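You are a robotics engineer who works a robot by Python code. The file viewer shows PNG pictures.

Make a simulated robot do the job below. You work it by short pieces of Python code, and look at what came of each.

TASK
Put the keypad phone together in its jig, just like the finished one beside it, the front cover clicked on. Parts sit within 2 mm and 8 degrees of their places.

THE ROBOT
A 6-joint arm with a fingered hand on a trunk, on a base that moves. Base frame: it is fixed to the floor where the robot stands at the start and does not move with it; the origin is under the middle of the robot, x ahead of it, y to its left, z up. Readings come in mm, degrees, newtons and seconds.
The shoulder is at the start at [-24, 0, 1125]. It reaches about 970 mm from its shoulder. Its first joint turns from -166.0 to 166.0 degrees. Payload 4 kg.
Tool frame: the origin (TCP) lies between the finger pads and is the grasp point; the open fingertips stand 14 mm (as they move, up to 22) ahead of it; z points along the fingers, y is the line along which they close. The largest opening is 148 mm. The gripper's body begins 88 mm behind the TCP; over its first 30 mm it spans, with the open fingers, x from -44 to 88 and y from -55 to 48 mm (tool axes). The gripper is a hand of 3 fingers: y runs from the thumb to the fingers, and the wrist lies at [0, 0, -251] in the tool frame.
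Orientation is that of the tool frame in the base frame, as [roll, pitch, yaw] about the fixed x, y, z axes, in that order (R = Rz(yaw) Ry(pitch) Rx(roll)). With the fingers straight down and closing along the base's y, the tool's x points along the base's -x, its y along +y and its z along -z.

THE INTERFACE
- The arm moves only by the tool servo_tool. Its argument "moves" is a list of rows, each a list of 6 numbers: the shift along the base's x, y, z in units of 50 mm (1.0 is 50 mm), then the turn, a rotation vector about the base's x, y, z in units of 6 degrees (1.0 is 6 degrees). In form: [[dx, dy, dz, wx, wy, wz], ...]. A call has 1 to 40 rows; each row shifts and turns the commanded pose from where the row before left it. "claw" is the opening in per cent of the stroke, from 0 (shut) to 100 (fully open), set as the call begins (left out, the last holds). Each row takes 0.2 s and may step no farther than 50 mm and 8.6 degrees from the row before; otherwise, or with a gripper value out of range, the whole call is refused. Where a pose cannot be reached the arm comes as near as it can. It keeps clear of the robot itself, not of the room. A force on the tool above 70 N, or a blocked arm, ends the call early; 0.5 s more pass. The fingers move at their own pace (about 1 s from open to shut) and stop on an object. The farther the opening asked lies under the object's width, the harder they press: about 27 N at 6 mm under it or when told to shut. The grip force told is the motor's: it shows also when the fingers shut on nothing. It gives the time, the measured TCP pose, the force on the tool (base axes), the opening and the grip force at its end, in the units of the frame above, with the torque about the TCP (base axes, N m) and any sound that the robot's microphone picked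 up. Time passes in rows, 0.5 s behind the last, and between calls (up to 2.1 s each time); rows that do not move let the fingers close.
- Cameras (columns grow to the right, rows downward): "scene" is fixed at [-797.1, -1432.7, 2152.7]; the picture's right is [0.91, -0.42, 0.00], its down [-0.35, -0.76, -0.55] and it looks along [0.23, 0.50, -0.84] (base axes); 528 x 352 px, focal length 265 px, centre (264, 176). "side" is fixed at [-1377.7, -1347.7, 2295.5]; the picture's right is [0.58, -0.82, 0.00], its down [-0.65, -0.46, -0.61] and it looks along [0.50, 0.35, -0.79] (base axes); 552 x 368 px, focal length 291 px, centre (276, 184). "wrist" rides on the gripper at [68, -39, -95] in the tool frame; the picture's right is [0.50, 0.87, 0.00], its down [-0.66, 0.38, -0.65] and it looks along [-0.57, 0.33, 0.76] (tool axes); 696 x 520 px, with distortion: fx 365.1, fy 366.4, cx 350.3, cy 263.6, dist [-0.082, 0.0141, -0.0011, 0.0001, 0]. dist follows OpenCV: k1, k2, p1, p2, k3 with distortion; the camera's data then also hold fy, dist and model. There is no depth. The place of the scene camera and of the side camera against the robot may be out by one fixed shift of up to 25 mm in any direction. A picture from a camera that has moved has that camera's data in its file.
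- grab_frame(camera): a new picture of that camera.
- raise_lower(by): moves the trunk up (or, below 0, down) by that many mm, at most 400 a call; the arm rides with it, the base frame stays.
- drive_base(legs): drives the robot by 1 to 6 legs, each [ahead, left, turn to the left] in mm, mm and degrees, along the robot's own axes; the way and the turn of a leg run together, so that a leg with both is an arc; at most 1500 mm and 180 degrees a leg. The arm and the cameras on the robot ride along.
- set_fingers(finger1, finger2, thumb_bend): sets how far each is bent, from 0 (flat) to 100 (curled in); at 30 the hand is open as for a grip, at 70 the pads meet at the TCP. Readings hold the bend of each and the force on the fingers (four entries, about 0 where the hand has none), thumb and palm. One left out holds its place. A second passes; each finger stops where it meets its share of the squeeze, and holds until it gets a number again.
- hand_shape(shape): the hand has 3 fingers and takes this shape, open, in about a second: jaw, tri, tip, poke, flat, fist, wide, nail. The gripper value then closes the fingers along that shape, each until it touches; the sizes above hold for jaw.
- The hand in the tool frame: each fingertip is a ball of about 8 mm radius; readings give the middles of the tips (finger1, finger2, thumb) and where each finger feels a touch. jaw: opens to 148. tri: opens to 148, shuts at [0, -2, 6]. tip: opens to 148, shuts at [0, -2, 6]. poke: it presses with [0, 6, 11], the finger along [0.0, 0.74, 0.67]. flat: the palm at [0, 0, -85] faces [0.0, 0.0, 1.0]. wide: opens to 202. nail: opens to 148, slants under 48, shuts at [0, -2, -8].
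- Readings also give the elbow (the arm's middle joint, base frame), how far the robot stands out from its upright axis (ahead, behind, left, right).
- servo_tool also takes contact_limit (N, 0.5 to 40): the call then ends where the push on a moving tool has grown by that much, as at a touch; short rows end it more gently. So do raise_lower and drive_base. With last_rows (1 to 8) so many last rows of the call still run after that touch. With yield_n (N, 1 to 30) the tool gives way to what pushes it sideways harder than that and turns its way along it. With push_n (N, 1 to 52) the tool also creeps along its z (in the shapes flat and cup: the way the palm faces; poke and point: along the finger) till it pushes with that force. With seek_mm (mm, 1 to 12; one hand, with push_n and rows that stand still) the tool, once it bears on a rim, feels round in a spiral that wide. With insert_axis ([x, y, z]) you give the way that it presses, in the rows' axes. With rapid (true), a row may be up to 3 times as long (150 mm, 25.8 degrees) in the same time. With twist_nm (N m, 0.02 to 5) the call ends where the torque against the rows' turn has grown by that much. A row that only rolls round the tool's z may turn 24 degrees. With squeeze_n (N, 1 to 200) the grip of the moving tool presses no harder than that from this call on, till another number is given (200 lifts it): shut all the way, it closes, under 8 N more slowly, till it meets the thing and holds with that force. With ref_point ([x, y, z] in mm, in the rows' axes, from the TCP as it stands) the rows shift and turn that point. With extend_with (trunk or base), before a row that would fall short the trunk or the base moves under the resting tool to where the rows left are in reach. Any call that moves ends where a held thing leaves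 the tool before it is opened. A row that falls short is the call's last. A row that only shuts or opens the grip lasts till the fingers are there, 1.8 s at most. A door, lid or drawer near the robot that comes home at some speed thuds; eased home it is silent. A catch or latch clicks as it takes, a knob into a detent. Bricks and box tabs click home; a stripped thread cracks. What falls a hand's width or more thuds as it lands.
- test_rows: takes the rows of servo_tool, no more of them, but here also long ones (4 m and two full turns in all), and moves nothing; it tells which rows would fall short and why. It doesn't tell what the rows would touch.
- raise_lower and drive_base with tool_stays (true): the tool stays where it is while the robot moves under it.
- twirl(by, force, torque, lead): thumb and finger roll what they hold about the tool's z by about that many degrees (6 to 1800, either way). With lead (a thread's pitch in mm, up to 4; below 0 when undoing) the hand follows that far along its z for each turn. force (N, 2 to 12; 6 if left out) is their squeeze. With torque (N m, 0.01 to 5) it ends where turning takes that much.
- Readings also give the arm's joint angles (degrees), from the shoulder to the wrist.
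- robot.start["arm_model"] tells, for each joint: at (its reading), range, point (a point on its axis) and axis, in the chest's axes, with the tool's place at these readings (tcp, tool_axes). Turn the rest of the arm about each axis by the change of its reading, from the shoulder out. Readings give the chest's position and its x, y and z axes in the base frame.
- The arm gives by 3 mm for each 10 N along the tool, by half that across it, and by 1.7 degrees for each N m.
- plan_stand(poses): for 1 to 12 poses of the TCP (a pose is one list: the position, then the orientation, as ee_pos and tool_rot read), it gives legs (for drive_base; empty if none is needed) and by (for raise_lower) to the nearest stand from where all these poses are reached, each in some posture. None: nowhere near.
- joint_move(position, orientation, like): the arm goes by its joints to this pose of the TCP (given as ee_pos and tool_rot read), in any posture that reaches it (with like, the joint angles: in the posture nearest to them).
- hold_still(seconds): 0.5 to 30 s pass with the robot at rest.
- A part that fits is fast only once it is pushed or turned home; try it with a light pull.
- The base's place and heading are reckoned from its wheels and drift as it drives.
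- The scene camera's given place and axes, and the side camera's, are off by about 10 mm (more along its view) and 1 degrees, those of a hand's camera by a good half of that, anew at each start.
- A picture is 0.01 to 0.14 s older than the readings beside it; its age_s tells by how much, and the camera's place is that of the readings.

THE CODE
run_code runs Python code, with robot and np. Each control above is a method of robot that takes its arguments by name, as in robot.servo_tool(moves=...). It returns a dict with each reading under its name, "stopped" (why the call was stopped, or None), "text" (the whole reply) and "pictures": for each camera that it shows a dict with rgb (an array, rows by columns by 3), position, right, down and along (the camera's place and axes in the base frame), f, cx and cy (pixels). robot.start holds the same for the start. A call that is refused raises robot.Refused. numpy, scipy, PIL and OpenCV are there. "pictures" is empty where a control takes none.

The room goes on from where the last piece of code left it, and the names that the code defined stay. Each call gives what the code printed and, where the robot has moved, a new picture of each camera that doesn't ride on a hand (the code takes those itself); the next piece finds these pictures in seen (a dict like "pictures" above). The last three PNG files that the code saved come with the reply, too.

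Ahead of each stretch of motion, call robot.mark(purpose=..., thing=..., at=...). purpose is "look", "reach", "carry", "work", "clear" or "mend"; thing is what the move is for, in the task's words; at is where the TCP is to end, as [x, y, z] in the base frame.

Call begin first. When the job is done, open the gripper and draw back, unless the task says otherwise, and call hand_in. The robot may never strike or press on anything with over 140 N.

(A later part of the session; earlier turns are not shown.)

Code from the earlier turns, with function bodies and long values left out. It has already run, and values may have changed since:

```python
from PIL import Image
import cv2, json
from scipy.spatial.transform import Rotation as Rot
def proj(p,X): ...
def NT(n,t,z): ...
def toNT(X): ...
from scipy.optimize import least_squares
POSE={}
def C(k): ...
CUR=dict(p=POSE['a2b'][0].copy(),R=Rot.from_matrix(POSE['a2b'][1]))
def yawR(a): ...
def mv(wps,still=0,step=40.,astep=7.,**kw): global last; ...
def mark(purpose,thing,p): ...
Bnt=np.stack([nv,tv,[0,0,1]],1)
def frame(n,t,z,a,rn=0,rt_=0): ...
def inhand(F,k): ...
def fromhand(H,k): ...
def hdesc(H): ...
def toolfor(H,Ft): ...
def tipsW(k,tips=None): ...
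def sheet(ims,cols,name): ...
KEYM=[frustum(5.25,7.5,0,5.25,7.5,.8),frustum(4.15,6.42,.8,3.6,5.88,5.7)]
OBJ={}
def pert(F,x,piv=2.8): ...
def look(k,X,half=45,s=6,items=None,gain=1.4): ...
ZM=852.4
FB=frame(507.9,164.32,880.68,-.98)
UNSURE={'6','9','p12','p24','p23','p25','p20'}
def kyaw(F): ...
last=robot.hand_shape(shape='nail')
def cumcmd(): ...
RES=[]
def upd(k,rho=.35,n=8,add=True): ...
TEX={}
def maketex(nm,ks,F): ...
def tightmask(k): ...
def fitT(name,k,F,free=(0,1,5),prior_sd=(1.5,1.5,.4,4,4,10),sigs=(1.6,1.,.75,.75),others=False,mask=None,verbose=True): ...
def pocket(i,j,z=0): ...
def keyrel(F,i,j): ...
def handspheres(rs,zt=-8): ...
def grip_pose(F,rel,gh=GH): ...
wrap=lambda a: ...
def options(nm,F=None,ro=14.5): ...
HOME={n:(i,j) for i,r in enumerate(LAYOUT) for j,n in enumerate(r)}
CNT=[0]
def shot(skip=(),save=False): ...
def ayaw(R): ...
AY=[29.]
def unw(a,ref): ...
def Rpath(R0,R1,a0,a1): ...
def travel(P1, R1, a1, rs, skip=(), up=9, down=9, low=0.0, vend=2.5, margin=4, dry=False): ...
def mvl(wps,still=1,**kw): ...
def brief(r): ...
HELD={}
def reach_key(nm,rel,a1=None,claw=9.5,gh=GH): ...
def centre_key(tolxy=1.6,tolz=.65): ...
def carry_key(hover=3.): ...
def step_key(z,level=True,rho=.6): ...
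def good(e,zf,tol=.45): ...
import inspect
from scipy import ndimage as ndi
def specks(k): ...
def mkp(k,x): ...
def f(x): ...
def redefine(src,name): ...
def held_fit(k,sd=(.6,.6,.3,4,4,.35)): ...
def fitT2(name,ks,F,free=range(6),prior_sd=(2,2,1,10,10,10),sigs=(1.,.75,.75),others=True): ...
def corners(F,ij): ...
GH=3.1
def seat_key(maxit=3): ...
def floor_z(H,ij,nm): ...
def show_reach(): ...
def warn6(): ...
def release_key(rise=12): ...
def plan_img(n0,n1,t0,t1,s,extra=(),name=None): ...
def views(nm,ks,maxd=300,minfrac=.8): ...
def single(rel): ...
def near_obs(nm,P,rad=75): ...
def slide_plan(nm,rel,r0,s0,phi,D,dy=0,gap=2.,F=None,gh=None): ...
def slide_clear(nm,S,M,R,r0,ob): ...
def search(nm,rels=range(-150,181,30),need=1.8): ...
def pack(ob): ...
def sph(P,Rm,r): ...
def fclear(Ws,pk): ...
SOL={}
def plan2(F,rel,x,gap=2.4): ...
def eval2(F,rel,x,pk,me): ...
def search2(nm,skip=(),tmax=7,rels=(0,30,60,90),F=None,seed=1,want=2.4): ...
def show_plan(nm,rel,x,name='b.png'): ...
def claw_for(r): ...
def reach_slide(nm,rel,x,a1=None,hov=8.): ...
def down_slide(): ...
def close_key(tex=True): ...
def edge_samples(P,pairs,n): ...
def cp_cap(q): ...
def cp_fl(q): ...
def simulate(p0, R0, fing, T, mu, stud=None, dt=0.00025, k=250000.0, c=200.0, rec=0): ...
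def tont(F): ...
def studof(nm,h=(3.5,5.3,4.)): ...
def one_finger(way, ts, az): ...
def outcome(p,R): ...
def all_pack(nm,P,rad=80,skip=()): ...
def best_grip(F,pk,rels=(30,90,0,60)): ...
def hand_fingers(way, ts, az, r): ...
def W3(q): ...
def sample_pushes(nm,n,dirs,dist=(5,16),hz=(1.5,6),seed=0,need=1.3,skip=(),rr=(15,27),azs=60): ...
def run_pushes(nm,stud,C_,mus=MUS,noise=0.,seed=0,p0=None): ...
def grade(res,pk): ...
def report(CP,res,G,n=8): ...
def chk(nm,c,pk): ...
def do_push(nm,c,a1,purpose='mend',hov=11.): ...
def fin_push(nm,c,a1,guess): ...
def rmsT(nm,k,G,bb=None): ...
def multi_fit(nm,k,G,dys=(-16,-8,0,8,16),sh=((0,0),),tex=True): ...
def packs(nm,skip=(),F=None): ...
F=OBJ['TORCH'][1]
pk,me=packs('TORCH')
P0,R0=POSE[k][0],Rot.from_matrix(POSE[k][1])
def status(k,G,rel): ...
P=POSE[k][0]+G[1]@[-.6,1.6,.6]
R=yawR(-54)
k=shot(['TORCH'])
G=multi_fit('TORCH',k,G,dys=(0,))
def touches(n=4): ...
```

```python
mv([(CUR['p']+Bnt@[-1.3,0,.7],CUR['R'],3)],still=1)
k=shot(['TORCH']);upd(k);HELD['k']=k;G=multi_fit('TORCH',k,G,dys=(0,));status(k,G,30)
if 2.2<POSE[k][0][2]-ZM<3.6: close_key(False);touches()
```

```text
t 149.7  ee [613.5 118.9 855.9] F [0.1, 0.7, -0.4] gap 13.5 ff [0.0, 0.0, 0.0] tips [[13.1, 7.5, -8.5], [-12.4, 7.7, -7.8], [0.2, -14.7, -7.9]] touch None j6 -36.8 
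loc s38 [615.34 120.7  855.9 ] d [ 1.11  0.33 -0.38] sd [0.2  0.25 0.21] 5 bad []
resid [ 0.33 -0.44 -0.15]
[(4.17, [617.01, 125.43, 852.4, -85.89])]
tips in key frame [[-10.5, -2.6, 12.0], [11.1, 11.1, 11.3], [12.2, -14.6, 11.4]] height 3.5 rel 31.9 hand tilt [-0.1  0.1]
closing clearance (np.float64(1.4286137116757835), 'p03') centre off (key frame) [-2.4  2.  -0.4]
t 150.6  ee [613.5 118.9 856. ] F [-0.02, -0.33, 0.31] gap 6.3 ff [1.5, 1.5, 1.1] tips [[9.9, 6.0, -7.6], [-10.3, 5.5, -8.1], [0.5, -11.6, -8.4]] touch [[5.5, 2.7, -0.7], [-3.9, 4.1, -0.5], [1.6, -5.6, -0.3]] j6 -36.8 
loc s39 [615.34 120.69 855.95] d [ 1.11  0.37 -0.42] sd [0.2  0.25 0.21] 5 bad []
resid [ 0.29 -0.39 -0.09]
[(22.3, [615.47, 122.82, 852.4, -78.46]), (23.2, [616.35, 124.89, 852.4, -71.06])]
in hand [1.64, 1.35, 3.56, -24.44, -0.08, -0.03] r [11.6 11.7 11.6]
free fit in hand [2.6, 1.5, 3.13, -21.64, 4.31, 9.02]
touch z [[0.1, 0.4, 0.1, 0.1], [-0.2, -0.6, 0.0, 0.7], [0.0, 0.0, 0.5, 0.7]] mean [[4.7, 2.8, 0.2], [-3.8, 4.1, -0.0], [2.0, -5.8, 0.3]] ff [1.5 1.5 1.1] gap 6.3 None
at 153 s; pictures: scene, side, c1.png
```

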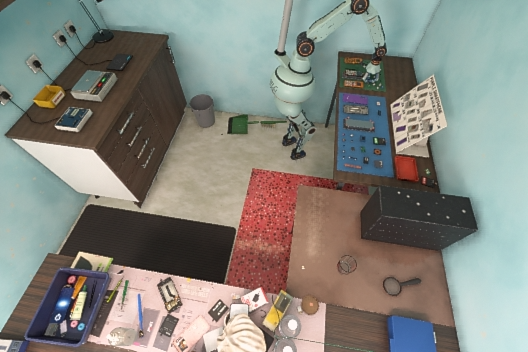

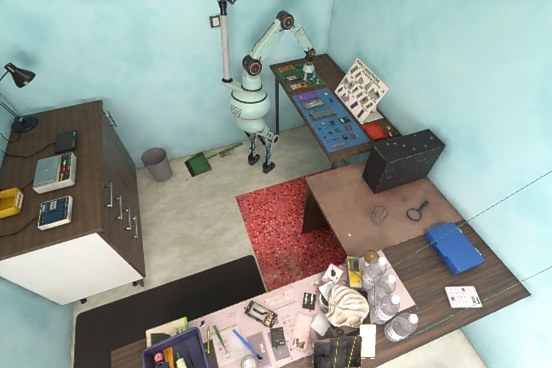

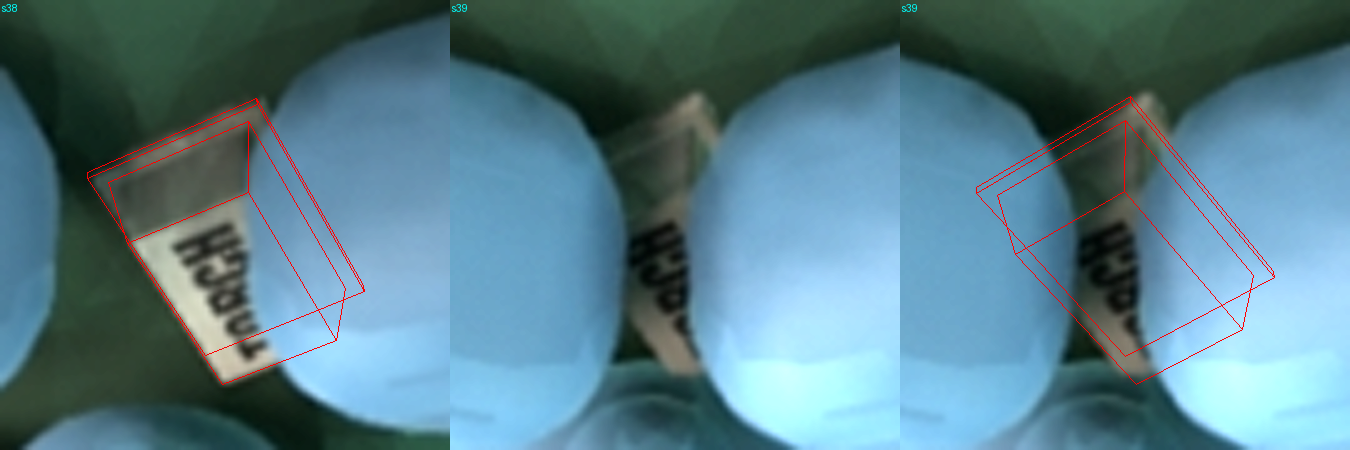

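```python
k=HELD['k2'];G0=frame(615.5,122.8,ZM,-84)
G=multi_fit('TORCH',k,G0,dys=(-4,0,4),sh=((0,0),(-.7,0),(0,.7),(0,-.7)));print(hdesc(inhand(G,k)))
G6=fitT('TORCH',k,G0,free=range(6),prior_sd=(1,1,.3,8,8,6),sigs=(1,.75,.75,.75));print(hdesc(inhand(G6,k)))
sheet([look(k,G[0],30,8,items=[],gain=2.2),look(k,G[0],30,8,items=[(KEYM,G)],gain=2.2),look(k,G[0],30,8,items=[(KEYM,G6)],gain=2.2),look('s31',fromhand(inhand(G,k),'s31')[0],30,8,items=[],gain=2.2),look('s25',fromhand(inhand(G,k),'s25')[0],30,8,items=[],gain=2.2),look('s3',fromhand(inhand(G,k),'s3')[0],30,8,items=[],gain=2.2)],3,'c1.png')
```

```text
[(4.7, [615.45, 122.82, 852.4, -79.29]), (4.72, [615.46, 122.8, 852.4, -78.32]), (4.72, [615.47, 122.82, 852.4, -78.41]), (4.72, [615.47, 122.82, 852.4, -78.32])]
[1.66, 1.34, 3.56, -25.27, -0.08, -0.03]
fitT TORCH s39 [615.1, 123.39, 852.77, -79.06, 5.51, 0.87] rms 4.6 sd [0.14 0.06 0.17 0.87 0.66 0.4 ]
[2.32, 1.38, 3.19, -24.98, 2.46, 4.95]
at 153 s; pictures: c1.png
```

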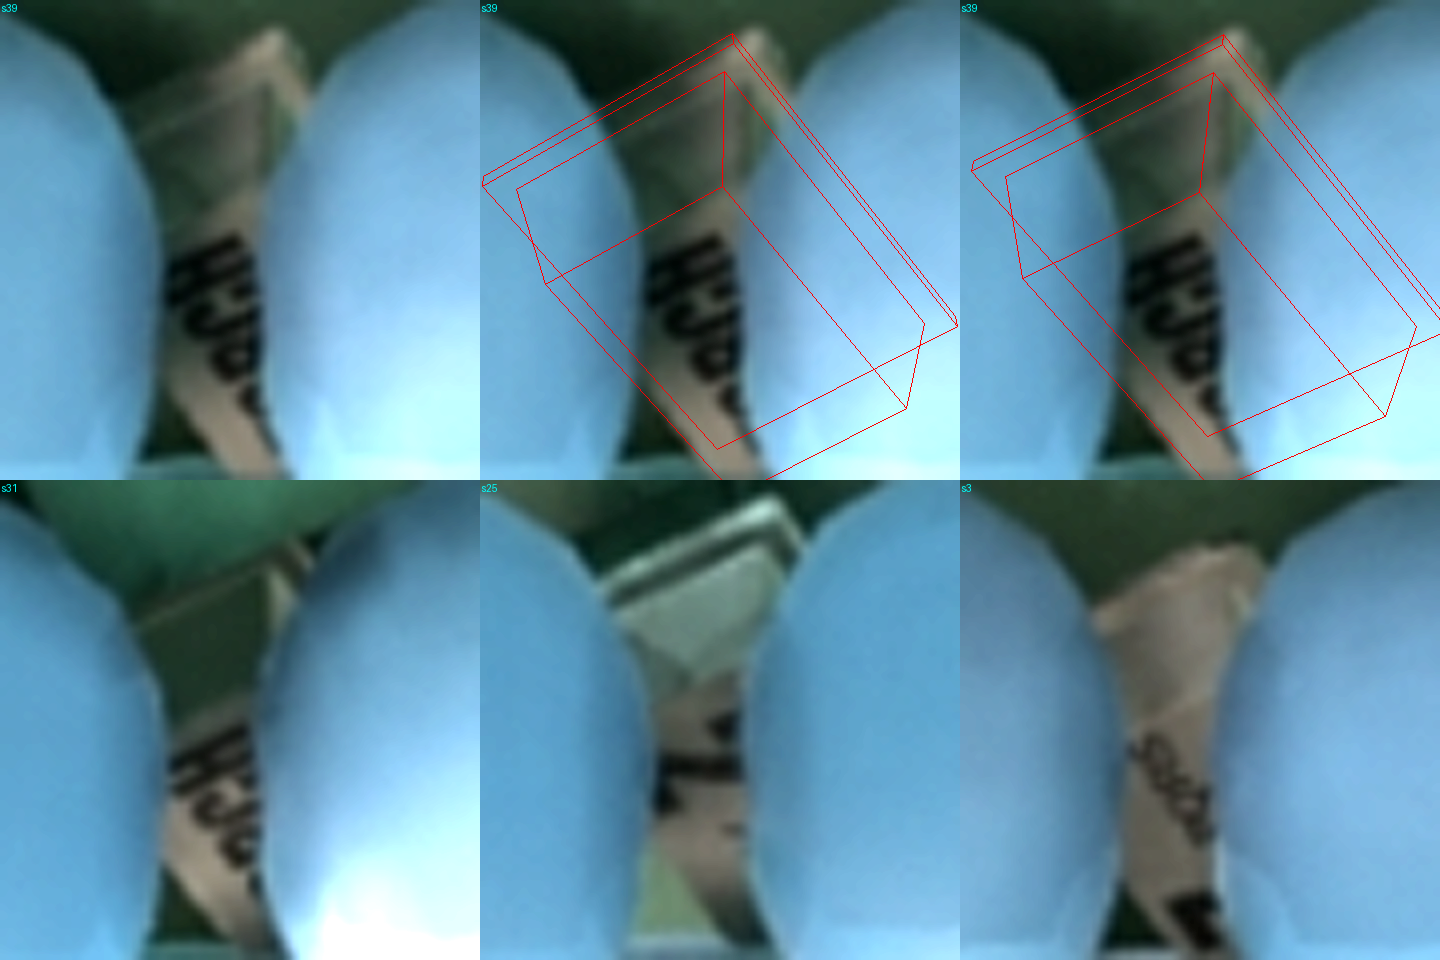

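```python
def legend_fit(nm,k,F,free=(0,1,5),verbose=True):
    T,Vd=TEX[nm];c=C(k);im=cv2.GaussianBlur(c['rgb'].astype(np.float32).mean(2) if nm not in('END','CALL','OK') else c['rgb'].astype(np.float32).min(2),(0,0),.4);fm=cv2.dilate(tightmask(k),np.ones((2,2),np.uint8)).astype(np.float32)
    g1=np.arange(-36,37)/10;g2=np.arange(-59,60)/10;A_,B_=np.meshgrid(g1,g2,indexing='ij');sel=(np.abs(A_)<3.05)&(np.abs(B_)<5.3)&(Vd>0);sel[1::2]=False;sel[:,1::2]=False
    Xk=np.stack([A_[sel],B_[sel],np.full(sel.sum(),5.7)],1);t=T[sel]
    def samp(G,I): 
        uv=proj(c,G[0]+Xk@G[1].T);return ndi.map_coordinates(I,[uv[:,1],uv[:,0]],order=3 if I is im else 1,prefilter=False)
    ok=samp(F,fm)<.01;a,b=Xk[ok,0]/3,Xk[ok,1]/5
    def res(x):
        xx=np.zeros(6);xx[list(free)]=x;y=np.log(samp(pert(F,xx),im)[ok]+6);A=np.stack([a*0+1,a,b,a*b,a*a,b*b,t[ok],t[ok]**2,t[ok]*b],1)
        return A@np.linalg.lstsq(A,y,rcond=None)[0]-y
    s=least_squares(res,np.zeros(len(free)),x_scale=[.1 if j<3 else 1 for j in free],diff_step=None,jac='3-point');xx=np.zeros(6);xx[list(free)]=s.x;G=pert(F,xx)
    if verbose: print('legend',k,hdesc(inhand(G,k)),'rms',np.sqrt((s.fun**2).mean()).round(3),'n',ok.sum(),'sd',(np.sqrt(np.diag(np.linalg.pinv(s.jac.T@s.jac))*(s.fun**2).mean()*6)).round(2))
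    return G
for G_ in (G,pert(G,np.r_[0,0,0,0,0,-6.])): GL=legend_fit('TORCH','s39',G_)
F38=fitT('TORCH','s38',frame(617.01,125.43,852.4,-85.89));legend_fit('TORCH','s38',F38);print(hdesc(inhand(F38,'s38')))
F31=frame(640.4,125.54,852.4,-109.9);legend_fit('TORCH','s31',F31)
Image.fromarray(np.hstack([(TEX['TORCH'][0]*255).clip(0,255),TEX['TORCH'][1]*255]).astype(np.uint8)).resize((952,292)).save('a.png')
sheet([look(k,G[0],30,8,items=[(KEYM,GL)],gain=2.2),look('s38',F38[0],30,8,items=[(KEYM,F38)],gain=1.5)],2,'c1.png')
```

```text
legend s39 [1.75, 1.39, 3.56, -28.77, -0.08, -0.03] rms 0.089 n 500 sd [0.  0.  0.5]
legend s39 [1.73, 1.38, 3.56, -29.38, -0.08, -0.03] rms 0.098 n 519 sd [0.  0.  0.5]
fitT TORCH s38 [617.01, 125.43, 852.4, -85.88, 0.0, 0.0] rms 4.2 sd [0.01 0.01 0.12]
legend s38 [2.83, 4.11, 3.51, -31.91, -0.09, -0.01] rms 0.075 n 934 sd [0.  0.  0.2]
[2.85, 4.13, 3.51, -31.86, -0.09, -0.01]
legend s31 [1.63, 1.38, 3.56, -29.14, -4.15, -0.04] rms 0.058 n 409 sd [0.  0.  0.5]
at 153 s; pictures: a.png, c1.png
```

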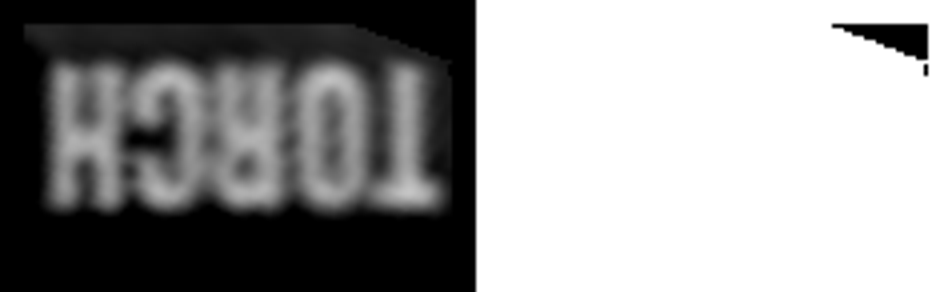

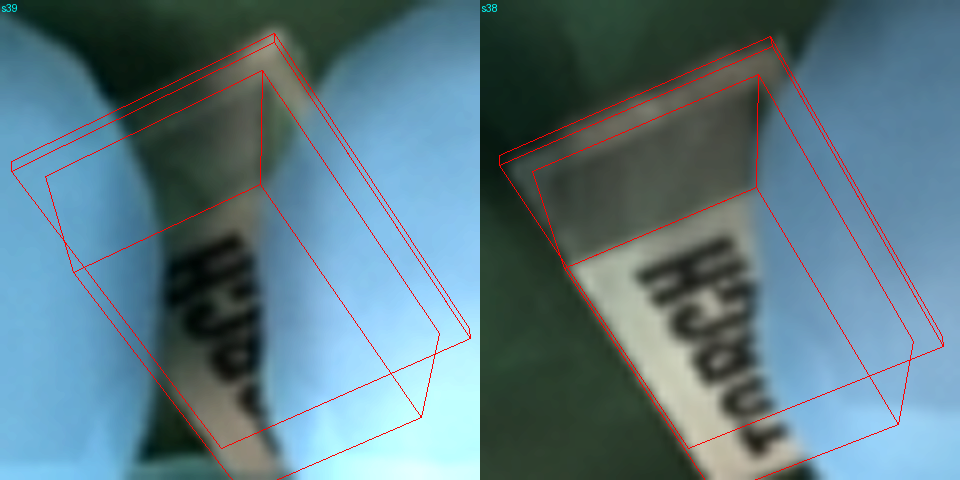

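```python
HELD['H']=inhand(GL,k);nm='TORCH'
mark('carry','TORCH key',toolfor(HELD['H'],pocket(0,1,1.5))[0])
mv([(CUR['p']+[0,0,2.5],CUR['R'],1.5)],still=1)
for i in range(3):
    k=shot([nm]);
    if i==0: upd(k)
    legend_fit(nm,k,fromhand(HELD['H'],k));touches(2)
ks=['s39']+['s%d'%(CNT[0]-j) for j in (2,0)]
sheet([look(q,fromhand(HELD['H'],q)[0],30,8,items=[(KEYM,fromhand(HELD['H'],q))],gain=2.2) for q in ks],3,'c1.png')
```

```text
t 153.3  ee [613.8 119.9 857.5] F [-0.8, -0.2, 0.0] gap 6.3 ff [1.3, 1.3, 1.0] tips [[9.9, 6.0, -7.6], [-10.3, 5.5, -8.1], [0.5, -11.6, -8.4]] touch [[5.1, 3.3, 0.6], [-4.6, 3.4, -0.2], [1.3, -6.1, 0.1]] j6 -36.8 
loc s40 [615.4  120.59 857.35] d [ 0.75  0.55 -0.6 ] sd [0.21 0.25 0.22] 5 bad []
resid [ 0.33 -0.44 -1.03]
legend s40 [1.79, 1.38, 3.56, -28.26, -0.07, -0.03] rms 0.106 n 483 sd [0.  0.  0.6]
touch z [[-0.2, 0.0], [0.1, 0.0], [-0.1, 0.2]] mean [[5.4, 2.6, -0.1], [-4.2, 4.0, 0.0], [2.4, -5.6, 0.0]] ff [1.2 1.4 1.1] gap 6.3 None
loc s41 [615.45 120.61 857.36] d [ 0.8   0.54 -0.59] sd [0.21 0.25 0.22] 5 bad []
legend s41 [1.79, 1.37, 3.56, -28.65, -0.07, -0.03] rms 0.093 n 469 sd [0.  0.  0.5]
touch z [[0.9, 0.0], [0.2, 0.6], [0.4, -0.3]] mean [[5.2, 3.3, 0.4], [-4.6, 4.2, 0.4], [1.9, -6.3, 0.1]] ff [1.4 1.4 1.1] gap 6.3 None
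loc s42 [615.47 120.62 857.35] d [ 0.81  0.54 -0.6 ] sd [0.21 0.25 0.22] 5 bad []
legend s42 [1.79, 1.36, 3.56, -28.58, -0.07, -0.03] rms 0.096 n 468 sd [0.  0.  0.5]
touch z [[-0.3, 0.6], [0.3, -0.1], [0.6, 0.1]] mean [[5.0, 2.4, 0.2], [-3.9, 3.8, 0.1], [2.2, -6.1, 0.4]] ff [1.2 1.4 1.2] gap 6.3 None
at 156 s; pictures: scene, side, c1.png
```

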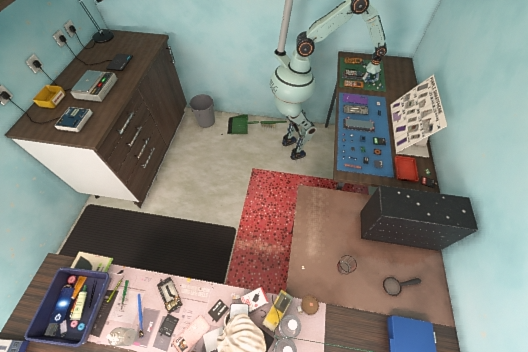

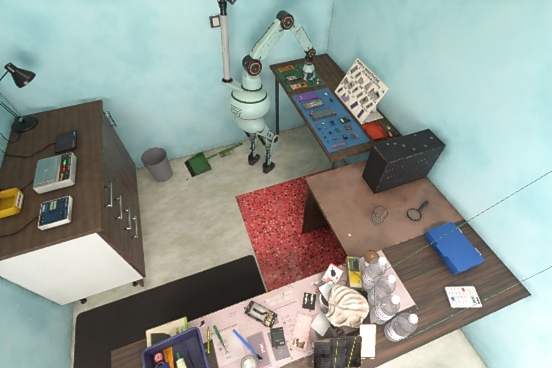

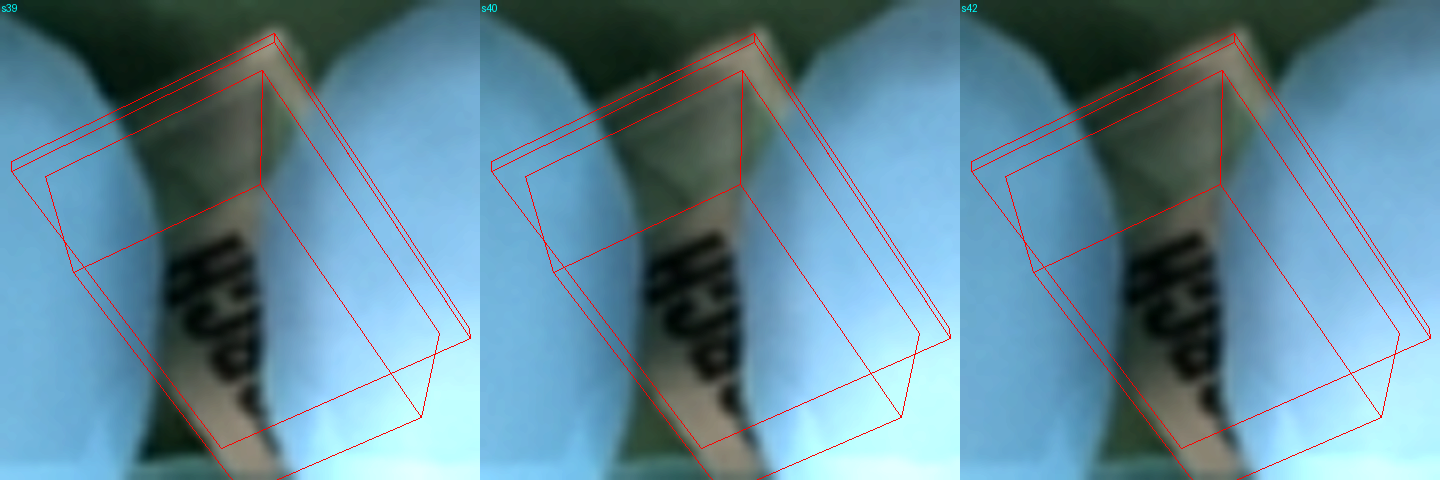

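```python
src=inspect.getsource(travel).replace('dry=False):','dry=False,ds=32,da=7.4):').replace('np.ceil(D/32),np.ceil(abs(a1-a0)/7.4)','np.ceil(D/ds),np.ceil(abs(a1-a0)/da)');redefine(src,'travel')
def held_fit(k):
    nm=HELD['nm'];F0=fromhand(HELD['H'],k);F=legend_fit(nm,k,F0,free=(0,1),verbose=False)
    if np.linalg.norm(F[0]-F0[0])>.45: print('WARNING moved in hand',hdesc(inhand(F,k)))
    HELD['H']=inhand(F,k);HELD['kl']=k;e=keyrel(F,*HOME[nm]);HELD['e']=e
    print('key vs pocket',e.round(2).tolist(),'in hand',hdesc(HELD['H']));return F,e
def carry_key(hover=3.):
    nm=HELD['nm'];ij=HOME[nm];H=HELD['H'];zf=floor_z(H,ij,nm);HELD['zf']=zf
    P,R=toolfor(H,pocket(*ij,max(hover,zf+1.5)));a1=AY[0]+wrap(-1-kyaw(fromhand(H,HELD['k2']))) if 'a1' not in HELD else HELD.pop('a1')
    mark('carry',nm+' key',toolfor(H,pocket(*ij,zf))[0]);UNSURE.add(nm);OBJ.pop(nm)
    mvl(travel(P,R,unw(ayaw(R),a1),11.5,up=max(3,min(11,866.5-CUR['p'][2])) if CUR['p'][2]<862 else 6,down=6,low=4,vend=2,margin=4,ds=26,da=6.5))
    if last['stopped']: RES[:]=[];k=shot();upd(k);AY[0]=unw(ayaw(CUR['R']),AY[0]);return k
    k=shot();upd(k);F,e=held_fit(k);print('floor',round(zf,1))
    sheet([look(k,F[0],45,5,items=[],gain=1.8),look(k,F[0],45,5,items=[(KEYM,F)],gain=1.8)],2,'c1.png');return k
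print(floor_z(HELD['H'],(0,1),'TORCH'))
k=carry_key(3)
```

```text
1.4999999999999998
t 160.2  ee [515.6 164.3 889.3] F [-0.4, 0.4, 0.0] gap 6.3 ff [2.1, 1.4, 1.9] tips [[10.4, 4.8, -7.4], [-10.3, 5.5, -8.1], [0.5, -11.6, -8.4]] touch [[5.7, 3.2, -1.4], [-4.4, 3.8, -0.1], [2.1, -5.7, 0.7]] j6 -110.7 
loc s43 [515.3  163.38 889.25] d [-0.98 -0.27 -0.3 ] sd [0.02 0.04 0.07] 24 bad ['speck2', 'speck3', 'tick8']
resid [-1.76 -0.5   1.53]
key vs pocket [-1.88, -0.61, 5.01, -0.25, -0.17, -0.21] in hand [1.64, 1.15, 3.56, -29.38, -0.08, -0.03]
floor 1.5
at 160 s; pictures: scene, side, c1.png
```

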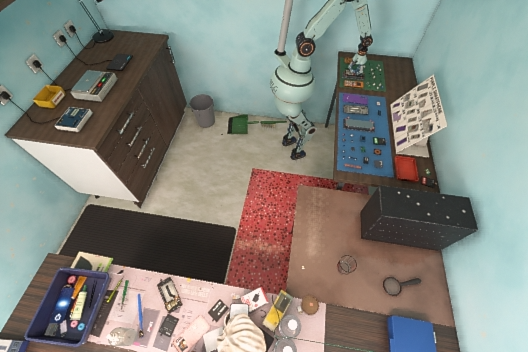

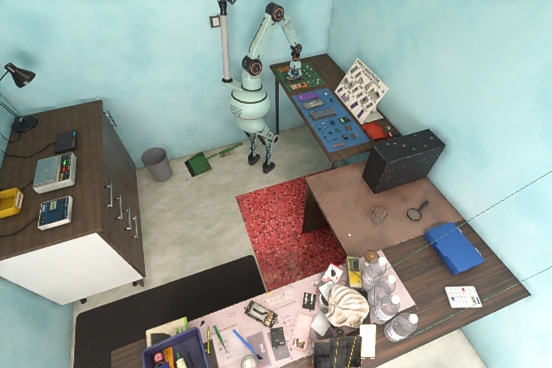

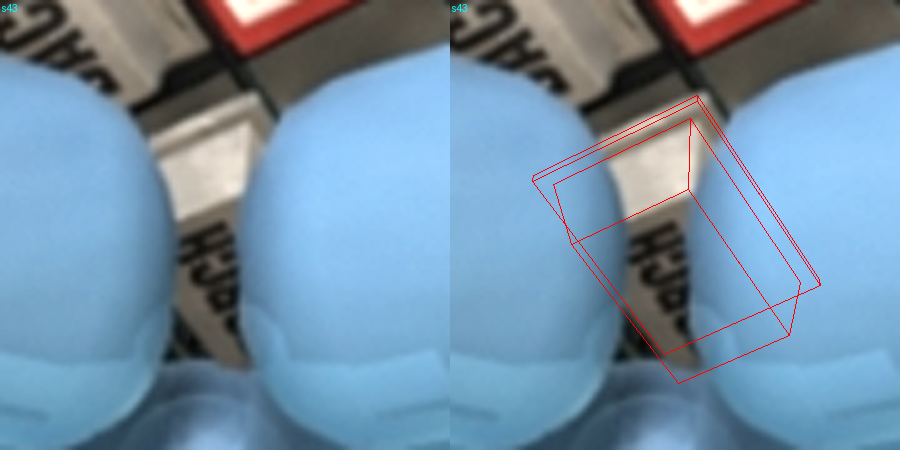

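```python
F0=fromhand(HELD['H'],k)
for sd in ((.5,.5,.2,5,5,1),(1,1,.2,10,10,2)):
    F6=fitT('TORCH',k,F0,free=range(6),prior_sd=sd,sigs=(1,.75,.75),verbose=False);print(hdesc(inhand(F6,k)),keyrel(F6,0,1).round(2).tolist())
sheet([look('s42',fromhand(HELD['H'],'s42')[0],30,8,items=[],gain=2.2),look(k,F0[0],30,8,items=[],gain=1.6),look(k,F0[0],30,8,items=[(KEYM,F6)],gain=1.6)],3,'c1.png')
```

```text
[1.8, 1.4, 3.75, -29.32, 1.54, 3.54] [-2.13, -0.48, 4.82, -0.26, -0.49, 3.7]
[1.82, 1.4, 3.74, -29.36, 1.57, 3.65] [-2.15, -0.49, 4.82, -0.3, -0.51, 3.81]
at 160 s; pictures: c1.png
```

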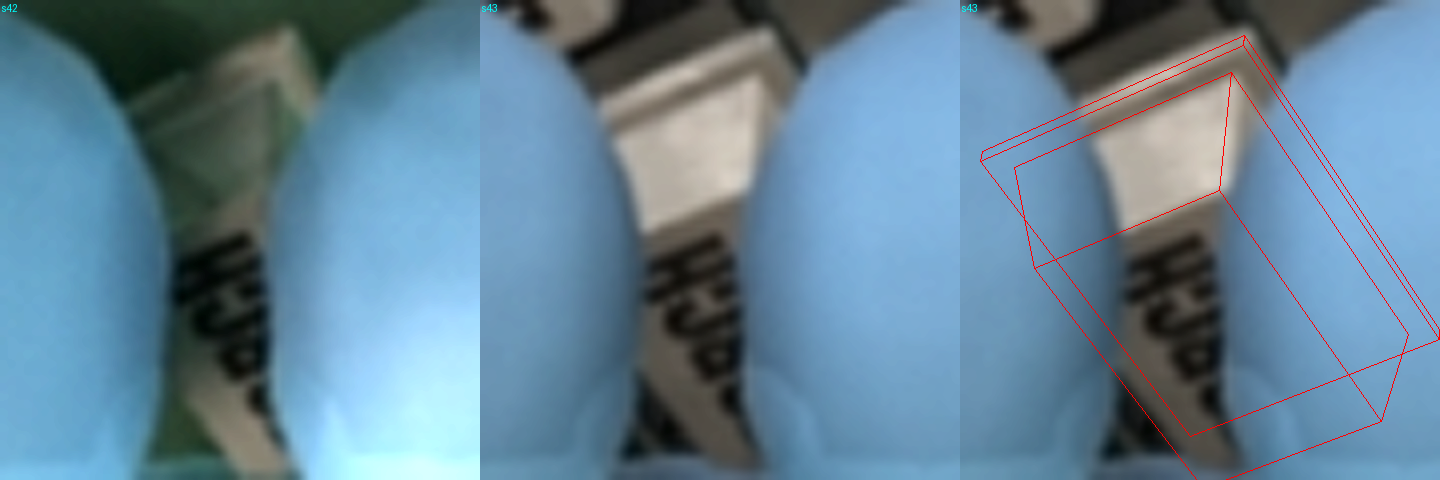

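```python
H6=inhand(F6,k);HELD['H']=(np.array([1.82,1.38,3.62]),H6[1]);HELD['kl']=k;HELD['e']=keyrel(fromhand(HELD['H'],k),0,1);print(HELD['e'].round(2))
def step_key(z,level=True,rho=.6):
    nm=HELD['nm'];k=HELD['kl'];H=HELD['H'];F=fromhand(H,k);G=pocket(*HOME[nm],z)
    cur=POSE[k][0];Rc_=Rot.from_matrix(POSE[k][1]);e=keyrel(F,*HOME[nm])
    Q=Rot.from_rotvec(-FB[1][:,2]*e[3],degrees=True) if abs(e[3])>.8 and level else Rot.identity()
    P=G[0]+Q.apply(cur-F[0])
    cum,_=cumcmd();b=np.mean([r[0] for r in RES[-8:]],0);CUR['p']=cum+b+rho*(cur-cum-b)
    mv([(P,Q*CUR['R'],2.)],still=1)
    if last['stopped']: RES[:]=[]
    k=shot();upd(k);return held_fit(k)
F,e=step_key(1.6,rho=.5);print(good(e,1.5))
sheet([look(HELD['kl'],F[0],45,5,items=[],gain=1.8),look(HELD['kl'],F[0],45,5,items=[(KEYM,F)],gain=1.8)],2,'c1.png')
```

```text
[-2.1 -0.5  5.  -0.3 -0.5  3.8]
t 160.9  ee [516.  164.6 885.9] F [0.1, 0.1, 1.2] gap 6.2 ff [1.6, 1.4, 1.5] tips [[10.4, 4.8, -7.4], [-10.3, 5.5, -8.1], [0.5, -11.6, -8.4]] touch [[4.5, 2.7, -0.6], [-4.7, 3.4, 0.0], [1.9, -5.8, 0.5]] j6 -111.2 
loc s44 [517.39 163.63 886.14] d [-0.13 -1.02 -0.44] sd [0.02 0.05 0.07] 23 bad ['speck2', 'speck3', 'tick8']
resid [-0.9  -0.35  0.91]
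key vs pocket [-0.23, -0.36, 1.84, 0.18, -0.53, 3.87] in hand [2.03, 1.35, 3.62, -29.36, 1.57, 3.65]
True
at 161 s; pictures: scene, side, c1.png
```

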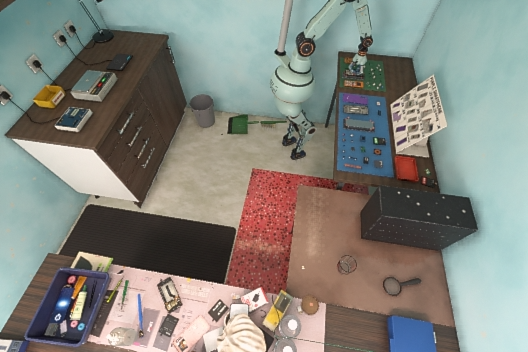

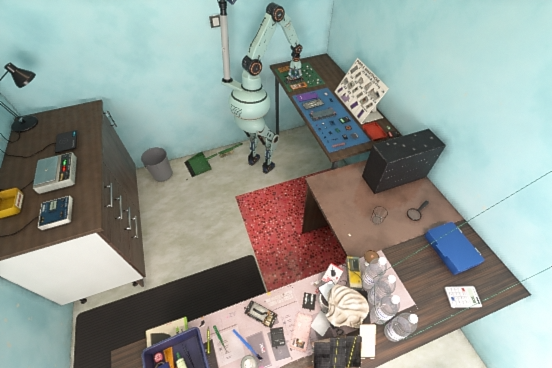

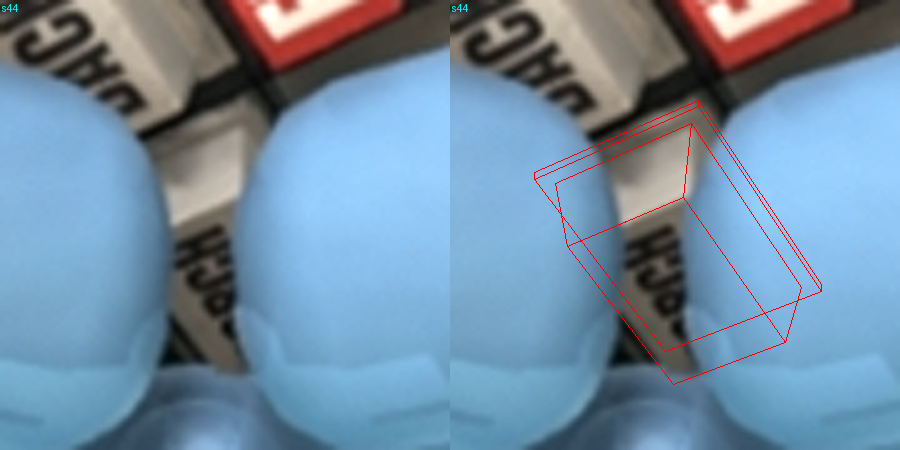

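```python
src=inspect.getsource(release_key).replace("mv([],still=2,claw=9.5)","mv([],still=1,claw=7.5)").replace("CUR['R'],8)],still=0)","CUR['R'],8)],still=0)");redefine(src,'release_key')
release_key()
```

```text
t 161.7  ee [515.9 164.5 886. ] F [0.14, -0.1, 0.27] gap 10.1 ff [0.0, 0.1, 0.1] tips [[11.1, 6.2, -8.2], [-10.7, 6.1, -7.7], [-0.4, -13.2, -8.0]] touch None j6 -111.2 
t 162.5  ee [515.6 163.8 897.9] F [0.2, -0.3, 0.9] gap 10.7 ff [0.0, 0.0, 0.0] tips [[11.1, 6.2, -8.2], [-11.4, 6.8, -8.8], [0.5, -14.6, -7.5]] touch None j6 -110.9 
loc s45 [517.08 163.63 898.09] d [-0.04 -0.78 -0.33] sd [0.02 0.05 0.07] 28 bad ['speck2', 'speck3', 'tick8', 'tick9', 'p04']
resid [-1.06 -0.16  0.8 ]
SEAT TORCH [0.28, 1.06, -1.36, 0.8, 2.26, 2.06] flat fit [-0.14, -0.31, 0.45, 0.41]
at 163 s; pictures: scene, side, c2.png
```

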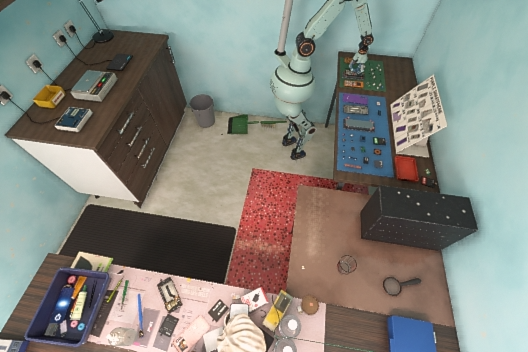

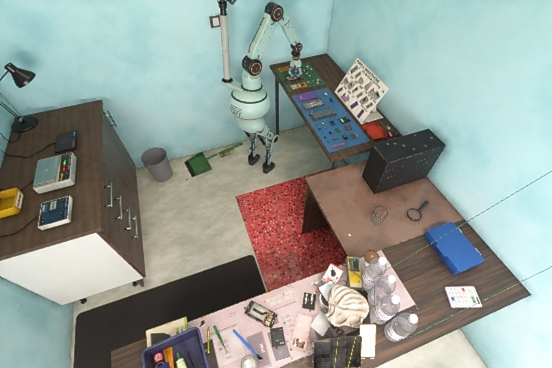

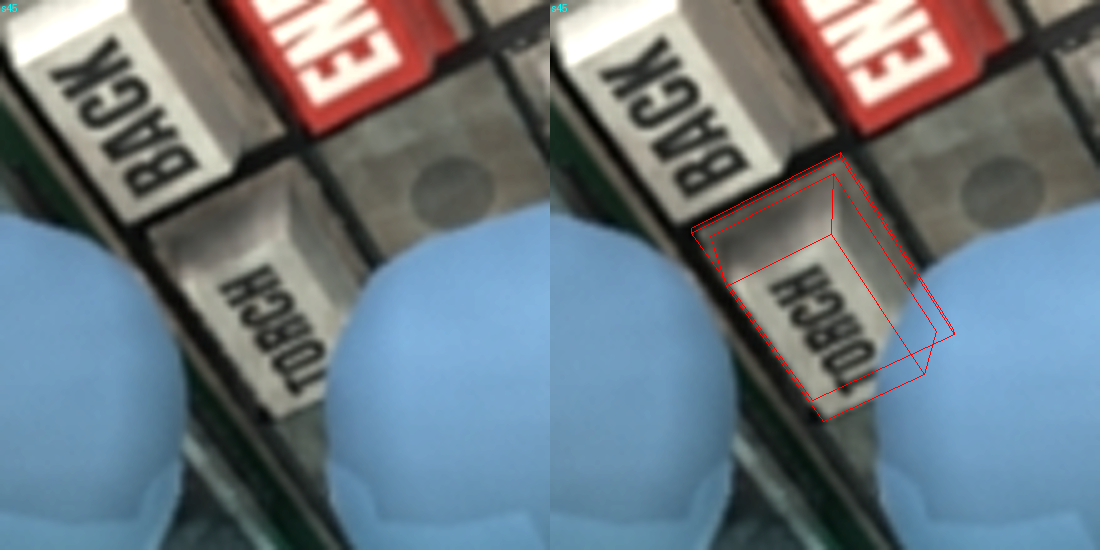

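```python
for nm,sk in [('8',[]),('1',['OK']),('4',[]),('0',[]),('CALL',['8'])]: SOL[nm]=search2(nm,sk,tmax=.01,want=2.2)
```

```text
8 rel 0 clear 1.3 p04 key 1.1 x [24.0, -0.1, -22.0, 9.3, 8.0, -0.0, -0.0]
   8 rel 30 clear -1.4 CALL key 1.2 x [20.9, 1.4, 21.9, 5.4, -7.9, -0.0, 0.0]
   8 rel 60 clear 1.3 CALL key 1.2 x [14.9, 1.3, 0.0, 0.0, 5.9, -0.0, -0.0]
   8 rel 90 clear 0.8 fin key 1.1 x [24.0, 1.5, -0.1, 0.0, -8.0, -0.0, 0.0]
   1 rel 0 clear -1.8 p15 key 1.1 x [19.0, -0.0, 1.5, 4.6, -8.0, 0.0, -0.0]
   1 rel 30 clear -2.2 p15 key 1.2 x [20.6, 1.5, 21.6, 1.5, 8.0, 0.0, -0.0]
   1 rel 60 clear 2.2 p15 key 1.2 x [16.2, -1.1, -16.1, 2.3, -6.0, 0.0, 0.0]
   1 rel 90 clear -0.6 p15 key 1.3 x [20.2, -1.1, -22.0, 14.0, -0.1, 0.0, -0.0]
   4 rel 0 clear 1.3 p03 key 1.2 x [22.1, -0.0, -16.5, 10.3, -2.3, 0.0, 0.0]
   4 rel 30 clear -1.4 p15 key 1.2 x [18.0, -1.1, -22.0, 5.1, -7.7, -0.0, -0.0]
   4 rel 60 clear 0.8 p14 key 1.1 x [18.5, 1.5, -0.1, 0.0, 8.0, 0.0, -0.0]
   4 rel 90 clear 0.5 p14 key 1.2 x [16.9, -1.5, -21.8, 3.3, -8.0, 0.0, -0.0]
   0 rel 0 clear 2.2 p11 key 1.2 x [19.2, -0.0, -0.0, 2.9, 1.0, 0.0, 0.0]
   0 rel 30 clear -1.5 p11 key 1.3 x [16.1, -0.0, 3.8, 10.7, -0.0, 0.0, 0.0]
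   0 rel 60 clear 2.2 p11 key 1.2 x [20.3, 0.0, 9.0, 3.9, 0.0, 0.0, 0.0]
   0 rel 90 clear -4.9 p11 key 1.3 x [15.0, -0.0, -0.3, 0.0, -0.0, 0.0, -0.0]
   CALL rel 0 clear 2.2 p05 key 1.2 x [18.7, -0.0, -20.6, 3.1, -0.0, -0.0, -0.0]
   CALL rel 30 clear -1.5 p05 key 1.3 x [17.0, 0.0, 9.6, 8.6, 0.0, -0.0, -0.0]
   CALL rel 60 clear -2.3 fin key 1.2 x [16.1, -1.5, -21.8, 3.3, -3.7, -0.0, 0.0]
   CALL rel 90 clear -4.9 p05 key 1.3 x [14.9, -0.0, -0.2, 0.0, 0.0, 0.0, 0.0]
at 163 s; pictures: none, as the robot has not moved
```

```python
k=reach_slide('8',60,SOL['8'][60])
```

```text
t 164.4  ee [609.4  97.3 864.6] F [-1.1, -0.4, -0.4] gap 13.2 ff [0.0, 0.0, 0.0] tips [[12.8, 8.0, -8.1], [-12.4, 6.7, -8.3], [0.3, -14.4, -7.5]] touch None j6 -111.9 
loc s46 [609.42  98.65 864.26] d [-0.02  0.58  0.03] sd [0.14 0.17 0.17] 13 bad []
resid [0.73 0.72 0.86]
8 [610.05, 98.12, 852.4, -46.31, 0.0, 0.0] rms 6.5 sd [0.01 0.01 0.12] 1
plan now ((np.float64(1.4663243917452018), 'fin'), np.float64(1.1769375428980329), np.float64(3.098814356126921)) hand off [-1.2 -0.4 -0.8] r [15.1 14.1 14.4]
at 164 s; pictures: scene, side, c1.png
```

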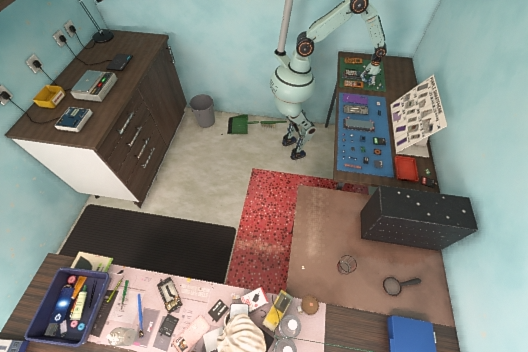

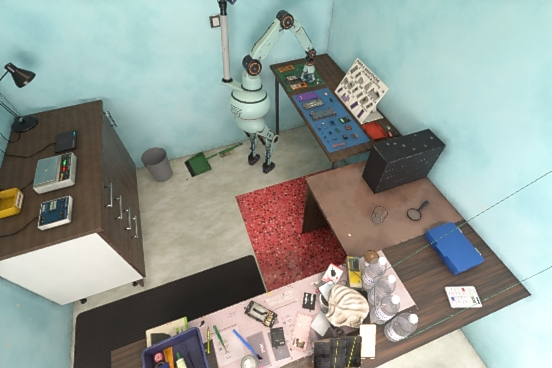

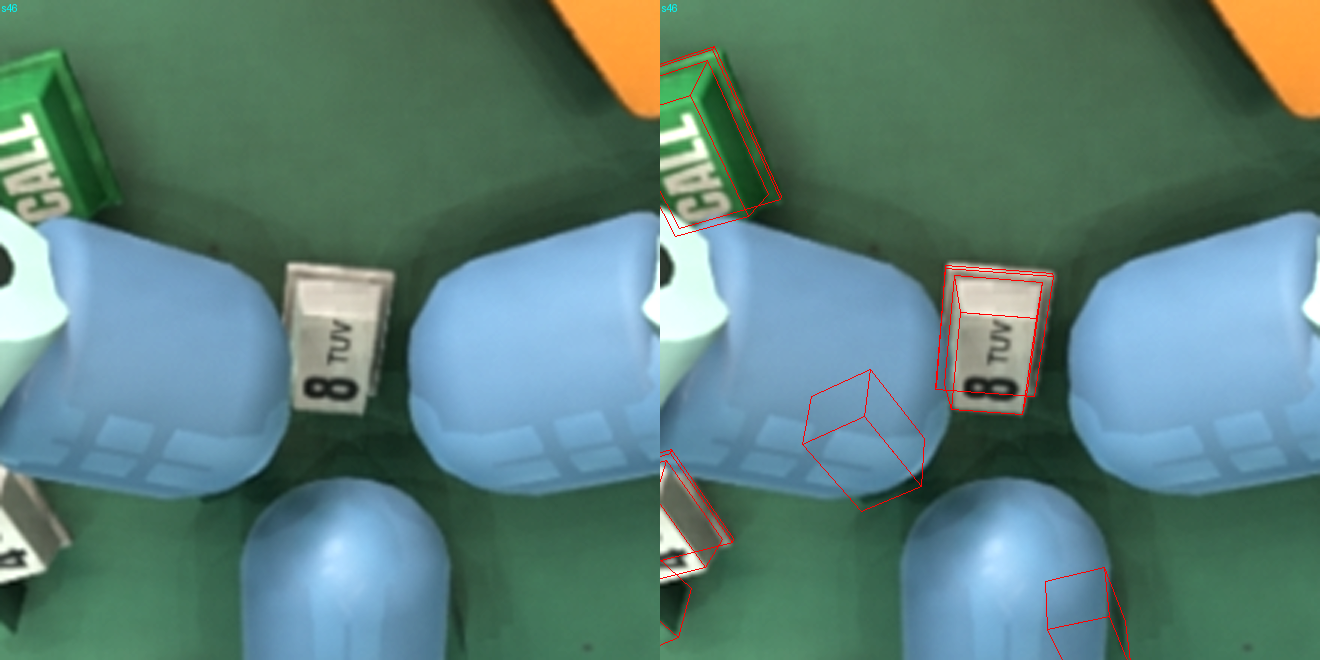

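```python
GH=3.3
def down_slide():
    nm,rel,x=HELD['nm'],HELD['rel'],HELD['x'];F=OBJ[nm][1];S,M,R=plan2(F,rel,x)
    maketex(nm,[HELD['k']],F)
    wp=[(S+[0,0,4.5],R,5),(S,R,2.5)]
    if x[3]>.7: wp+=[(M,R,3)]
    mv(wp,still=1,contact_limit=2.5)
    if last['stopped']: RES[:]=[]
    elif x[0]>15.5: mv([],still=1,claw=9.5)
    k=shot([nm]);upd(k);HELD['k']=k
    i,d=single(rel);d=F[1]@d;G=(F[0]+(M-S)-d*(x[0]-14.9-2.4) if x[3]+x[0]-14.9>2.4 and not last['stopped'] else F[0],F[1])
    G=multi_fit(nm,k,G,dys=(-8,0,8));status(k,G,rel)
def close_key(tex=False):
    nm,k,rel=HELD['nm'],HELD['k'],HELD['rel'];F=OBJ[nm][1]
    if tex: maketex(nm,[k],F)
    mv([],still=3,claw=2,squeeze_n=2)
    k2=shot([nm]);upd(k2);P=POSE[k2][0]
    G=frame(*toNT(F[0])[:2],F[0][2],ayaw(Rot.from_matrix(POSE[k2][1]))-rel);off=grip_pose(G,rel,GH)[0]-P;off[2]=0;G=(G[0]-off,G[1])
    c=[]
    for s in ((0,0),(.8,0),(-.8,0),(0,.8),(0,-.8)):
        F2=fitT(nm,k2,pert(G,np.r_[s,0,0,0,0]),prior_sd=(1.5,1.5,1,1,1,.3),sigs=(1.6,1,.75),others=True,verbose=False);c.append((rmsT(nm,k2,F2),F2))
    c.sort(key=lambda q:q[0]);print([(round(q[0],2),hdesc(inhand(q[1],k2))[:4]) for q in c[:3]]);F2=legend_fit(nm,k2,c[0][1]);F2=legend_fit(nm,k2,F2)
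    HELD['H']=inhand(F2,k2);HELD['k2']=HELD['kl']=k2;print('r',np.linalg.norm(np.array(last['fingertips'])[:,:2],axis=1).round(1));touches(2)
    sheet([look(k,F[0],35,6,items=[(KEYM,F)],gain=1.6),look(k2,F2[0],35,6,items=[],gain=2.),look(k2,F2[0],35,6,items=[(KEYM,F2)],gain=2.)],3,'c1.png')
down_slide()
```

```text
t 165.5  ee [607.   98.  856.5] F [0.4, -0.1, 0.1] gap 13.2 ff [0.0, 0.0, 0.1] tips [[12.8, 8.0, -8.1], [-12.4, 6.7, -8.3], [0.3, -14.4, -7.5]] touch None j6 -112.5 
loc s47 [608.36  98.74 855.84] d [0.28 0.48 0.06] sd [0.28 0.16 0.23] 14 bad []
resid [0.44 0.66 0.26]
[(5.33, [610.0, 98.06, 852.4, -45.46]), (5.34, [610.06, 98.02, 852.4, -44.98]), (5.34, [610.06, 98.02, 852.4, -44.98])]
tips in key frame [[-14.4, -8.8, 11.5], [-2.4, 13.4, 11.7], [11.2, -7.1, 11.0]] height 3.44 rel 64.7 hand tilt [ 0.2 -0.2]
closing clearance (np.float64(1.9241051276572154), 'p04') centre off (key frame) [ 1.6  0.7 -0.1]
at 166 s; pictures: scene, side, c1.png
```

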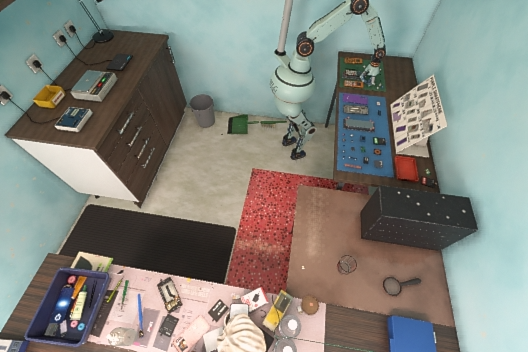

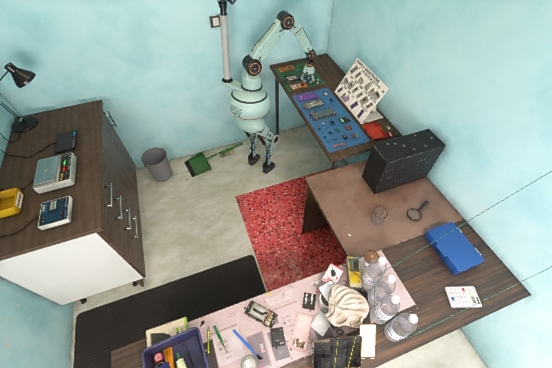

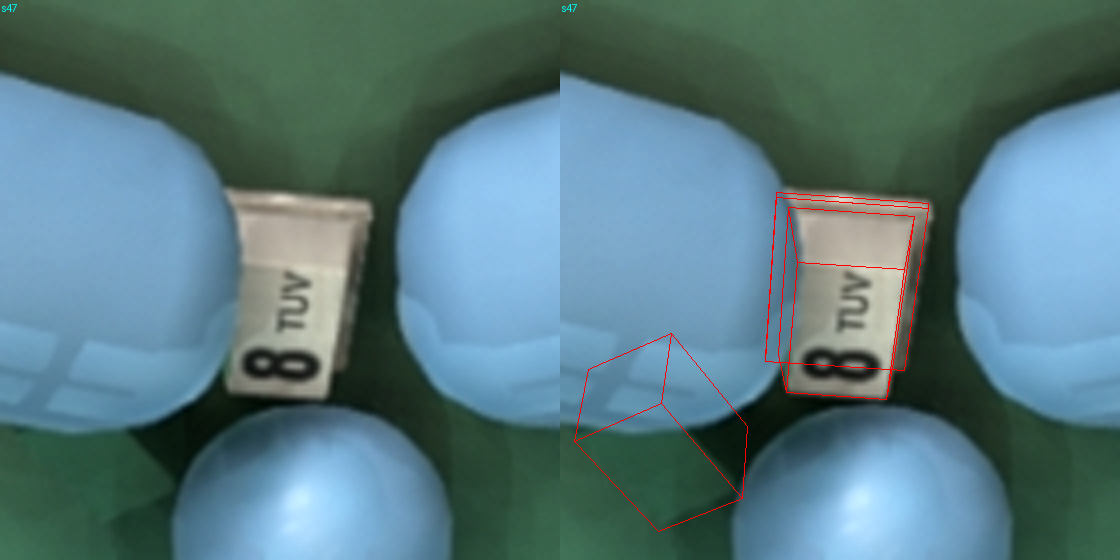

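```python
close_key()
```

```text
t 166.5  ee [607.1  97.9 856.5] F [0.0, 0.18, 0.07] gap 6.5 ff [2.1, 1.8, 2.2] tips [[10.4, 6.5, -8.4], [-9.5, 6.4, -7.9], [-0.5, -10.9, -8.0]] touch [[7.7, 1.3, 0.5], [-3.1, 5.8, -0.5], [4.1, -5.4, 0.5]] j6 -112.5 
loc s48 [608.62  98.87 855.85] d [0.51 0.61 0.06] sd [0.3  0.18 0.25] 13 bad []
resid [0.7  0.68 0.16]
[(4.21, [0.28, 0.15, 3.45, -61.77]), (4.21, [0.28, 0.15, 3.45, -61.77]), (4.21, [0.28, 0.15, 3.45, -61.76])]
legend s48 [0.34, 0.13, 3.45, -64.88, 0.34, -0.15] rms 0.072 n 898 sd [0.  0.  0.3]
legend s48 [0.35, 0.13, 3.45, -64.86, 0.34, -0.15] rms 0.071 n 897 sd [0.  0.  0.2]
r [12.3 11.5 10.9]
touch z [[-0.7, 0.6], [0.7, 0.0], [-0.4, 0.1]] mean [[8.2, 0.9, -0.0], [-4.0, 5.5, 0.4], [4.2, -5.8, -0.2]] ff [2.1 1.8 2.2] gap 6.3 None
at 168 s; pictures: scene, side, c1.png
```

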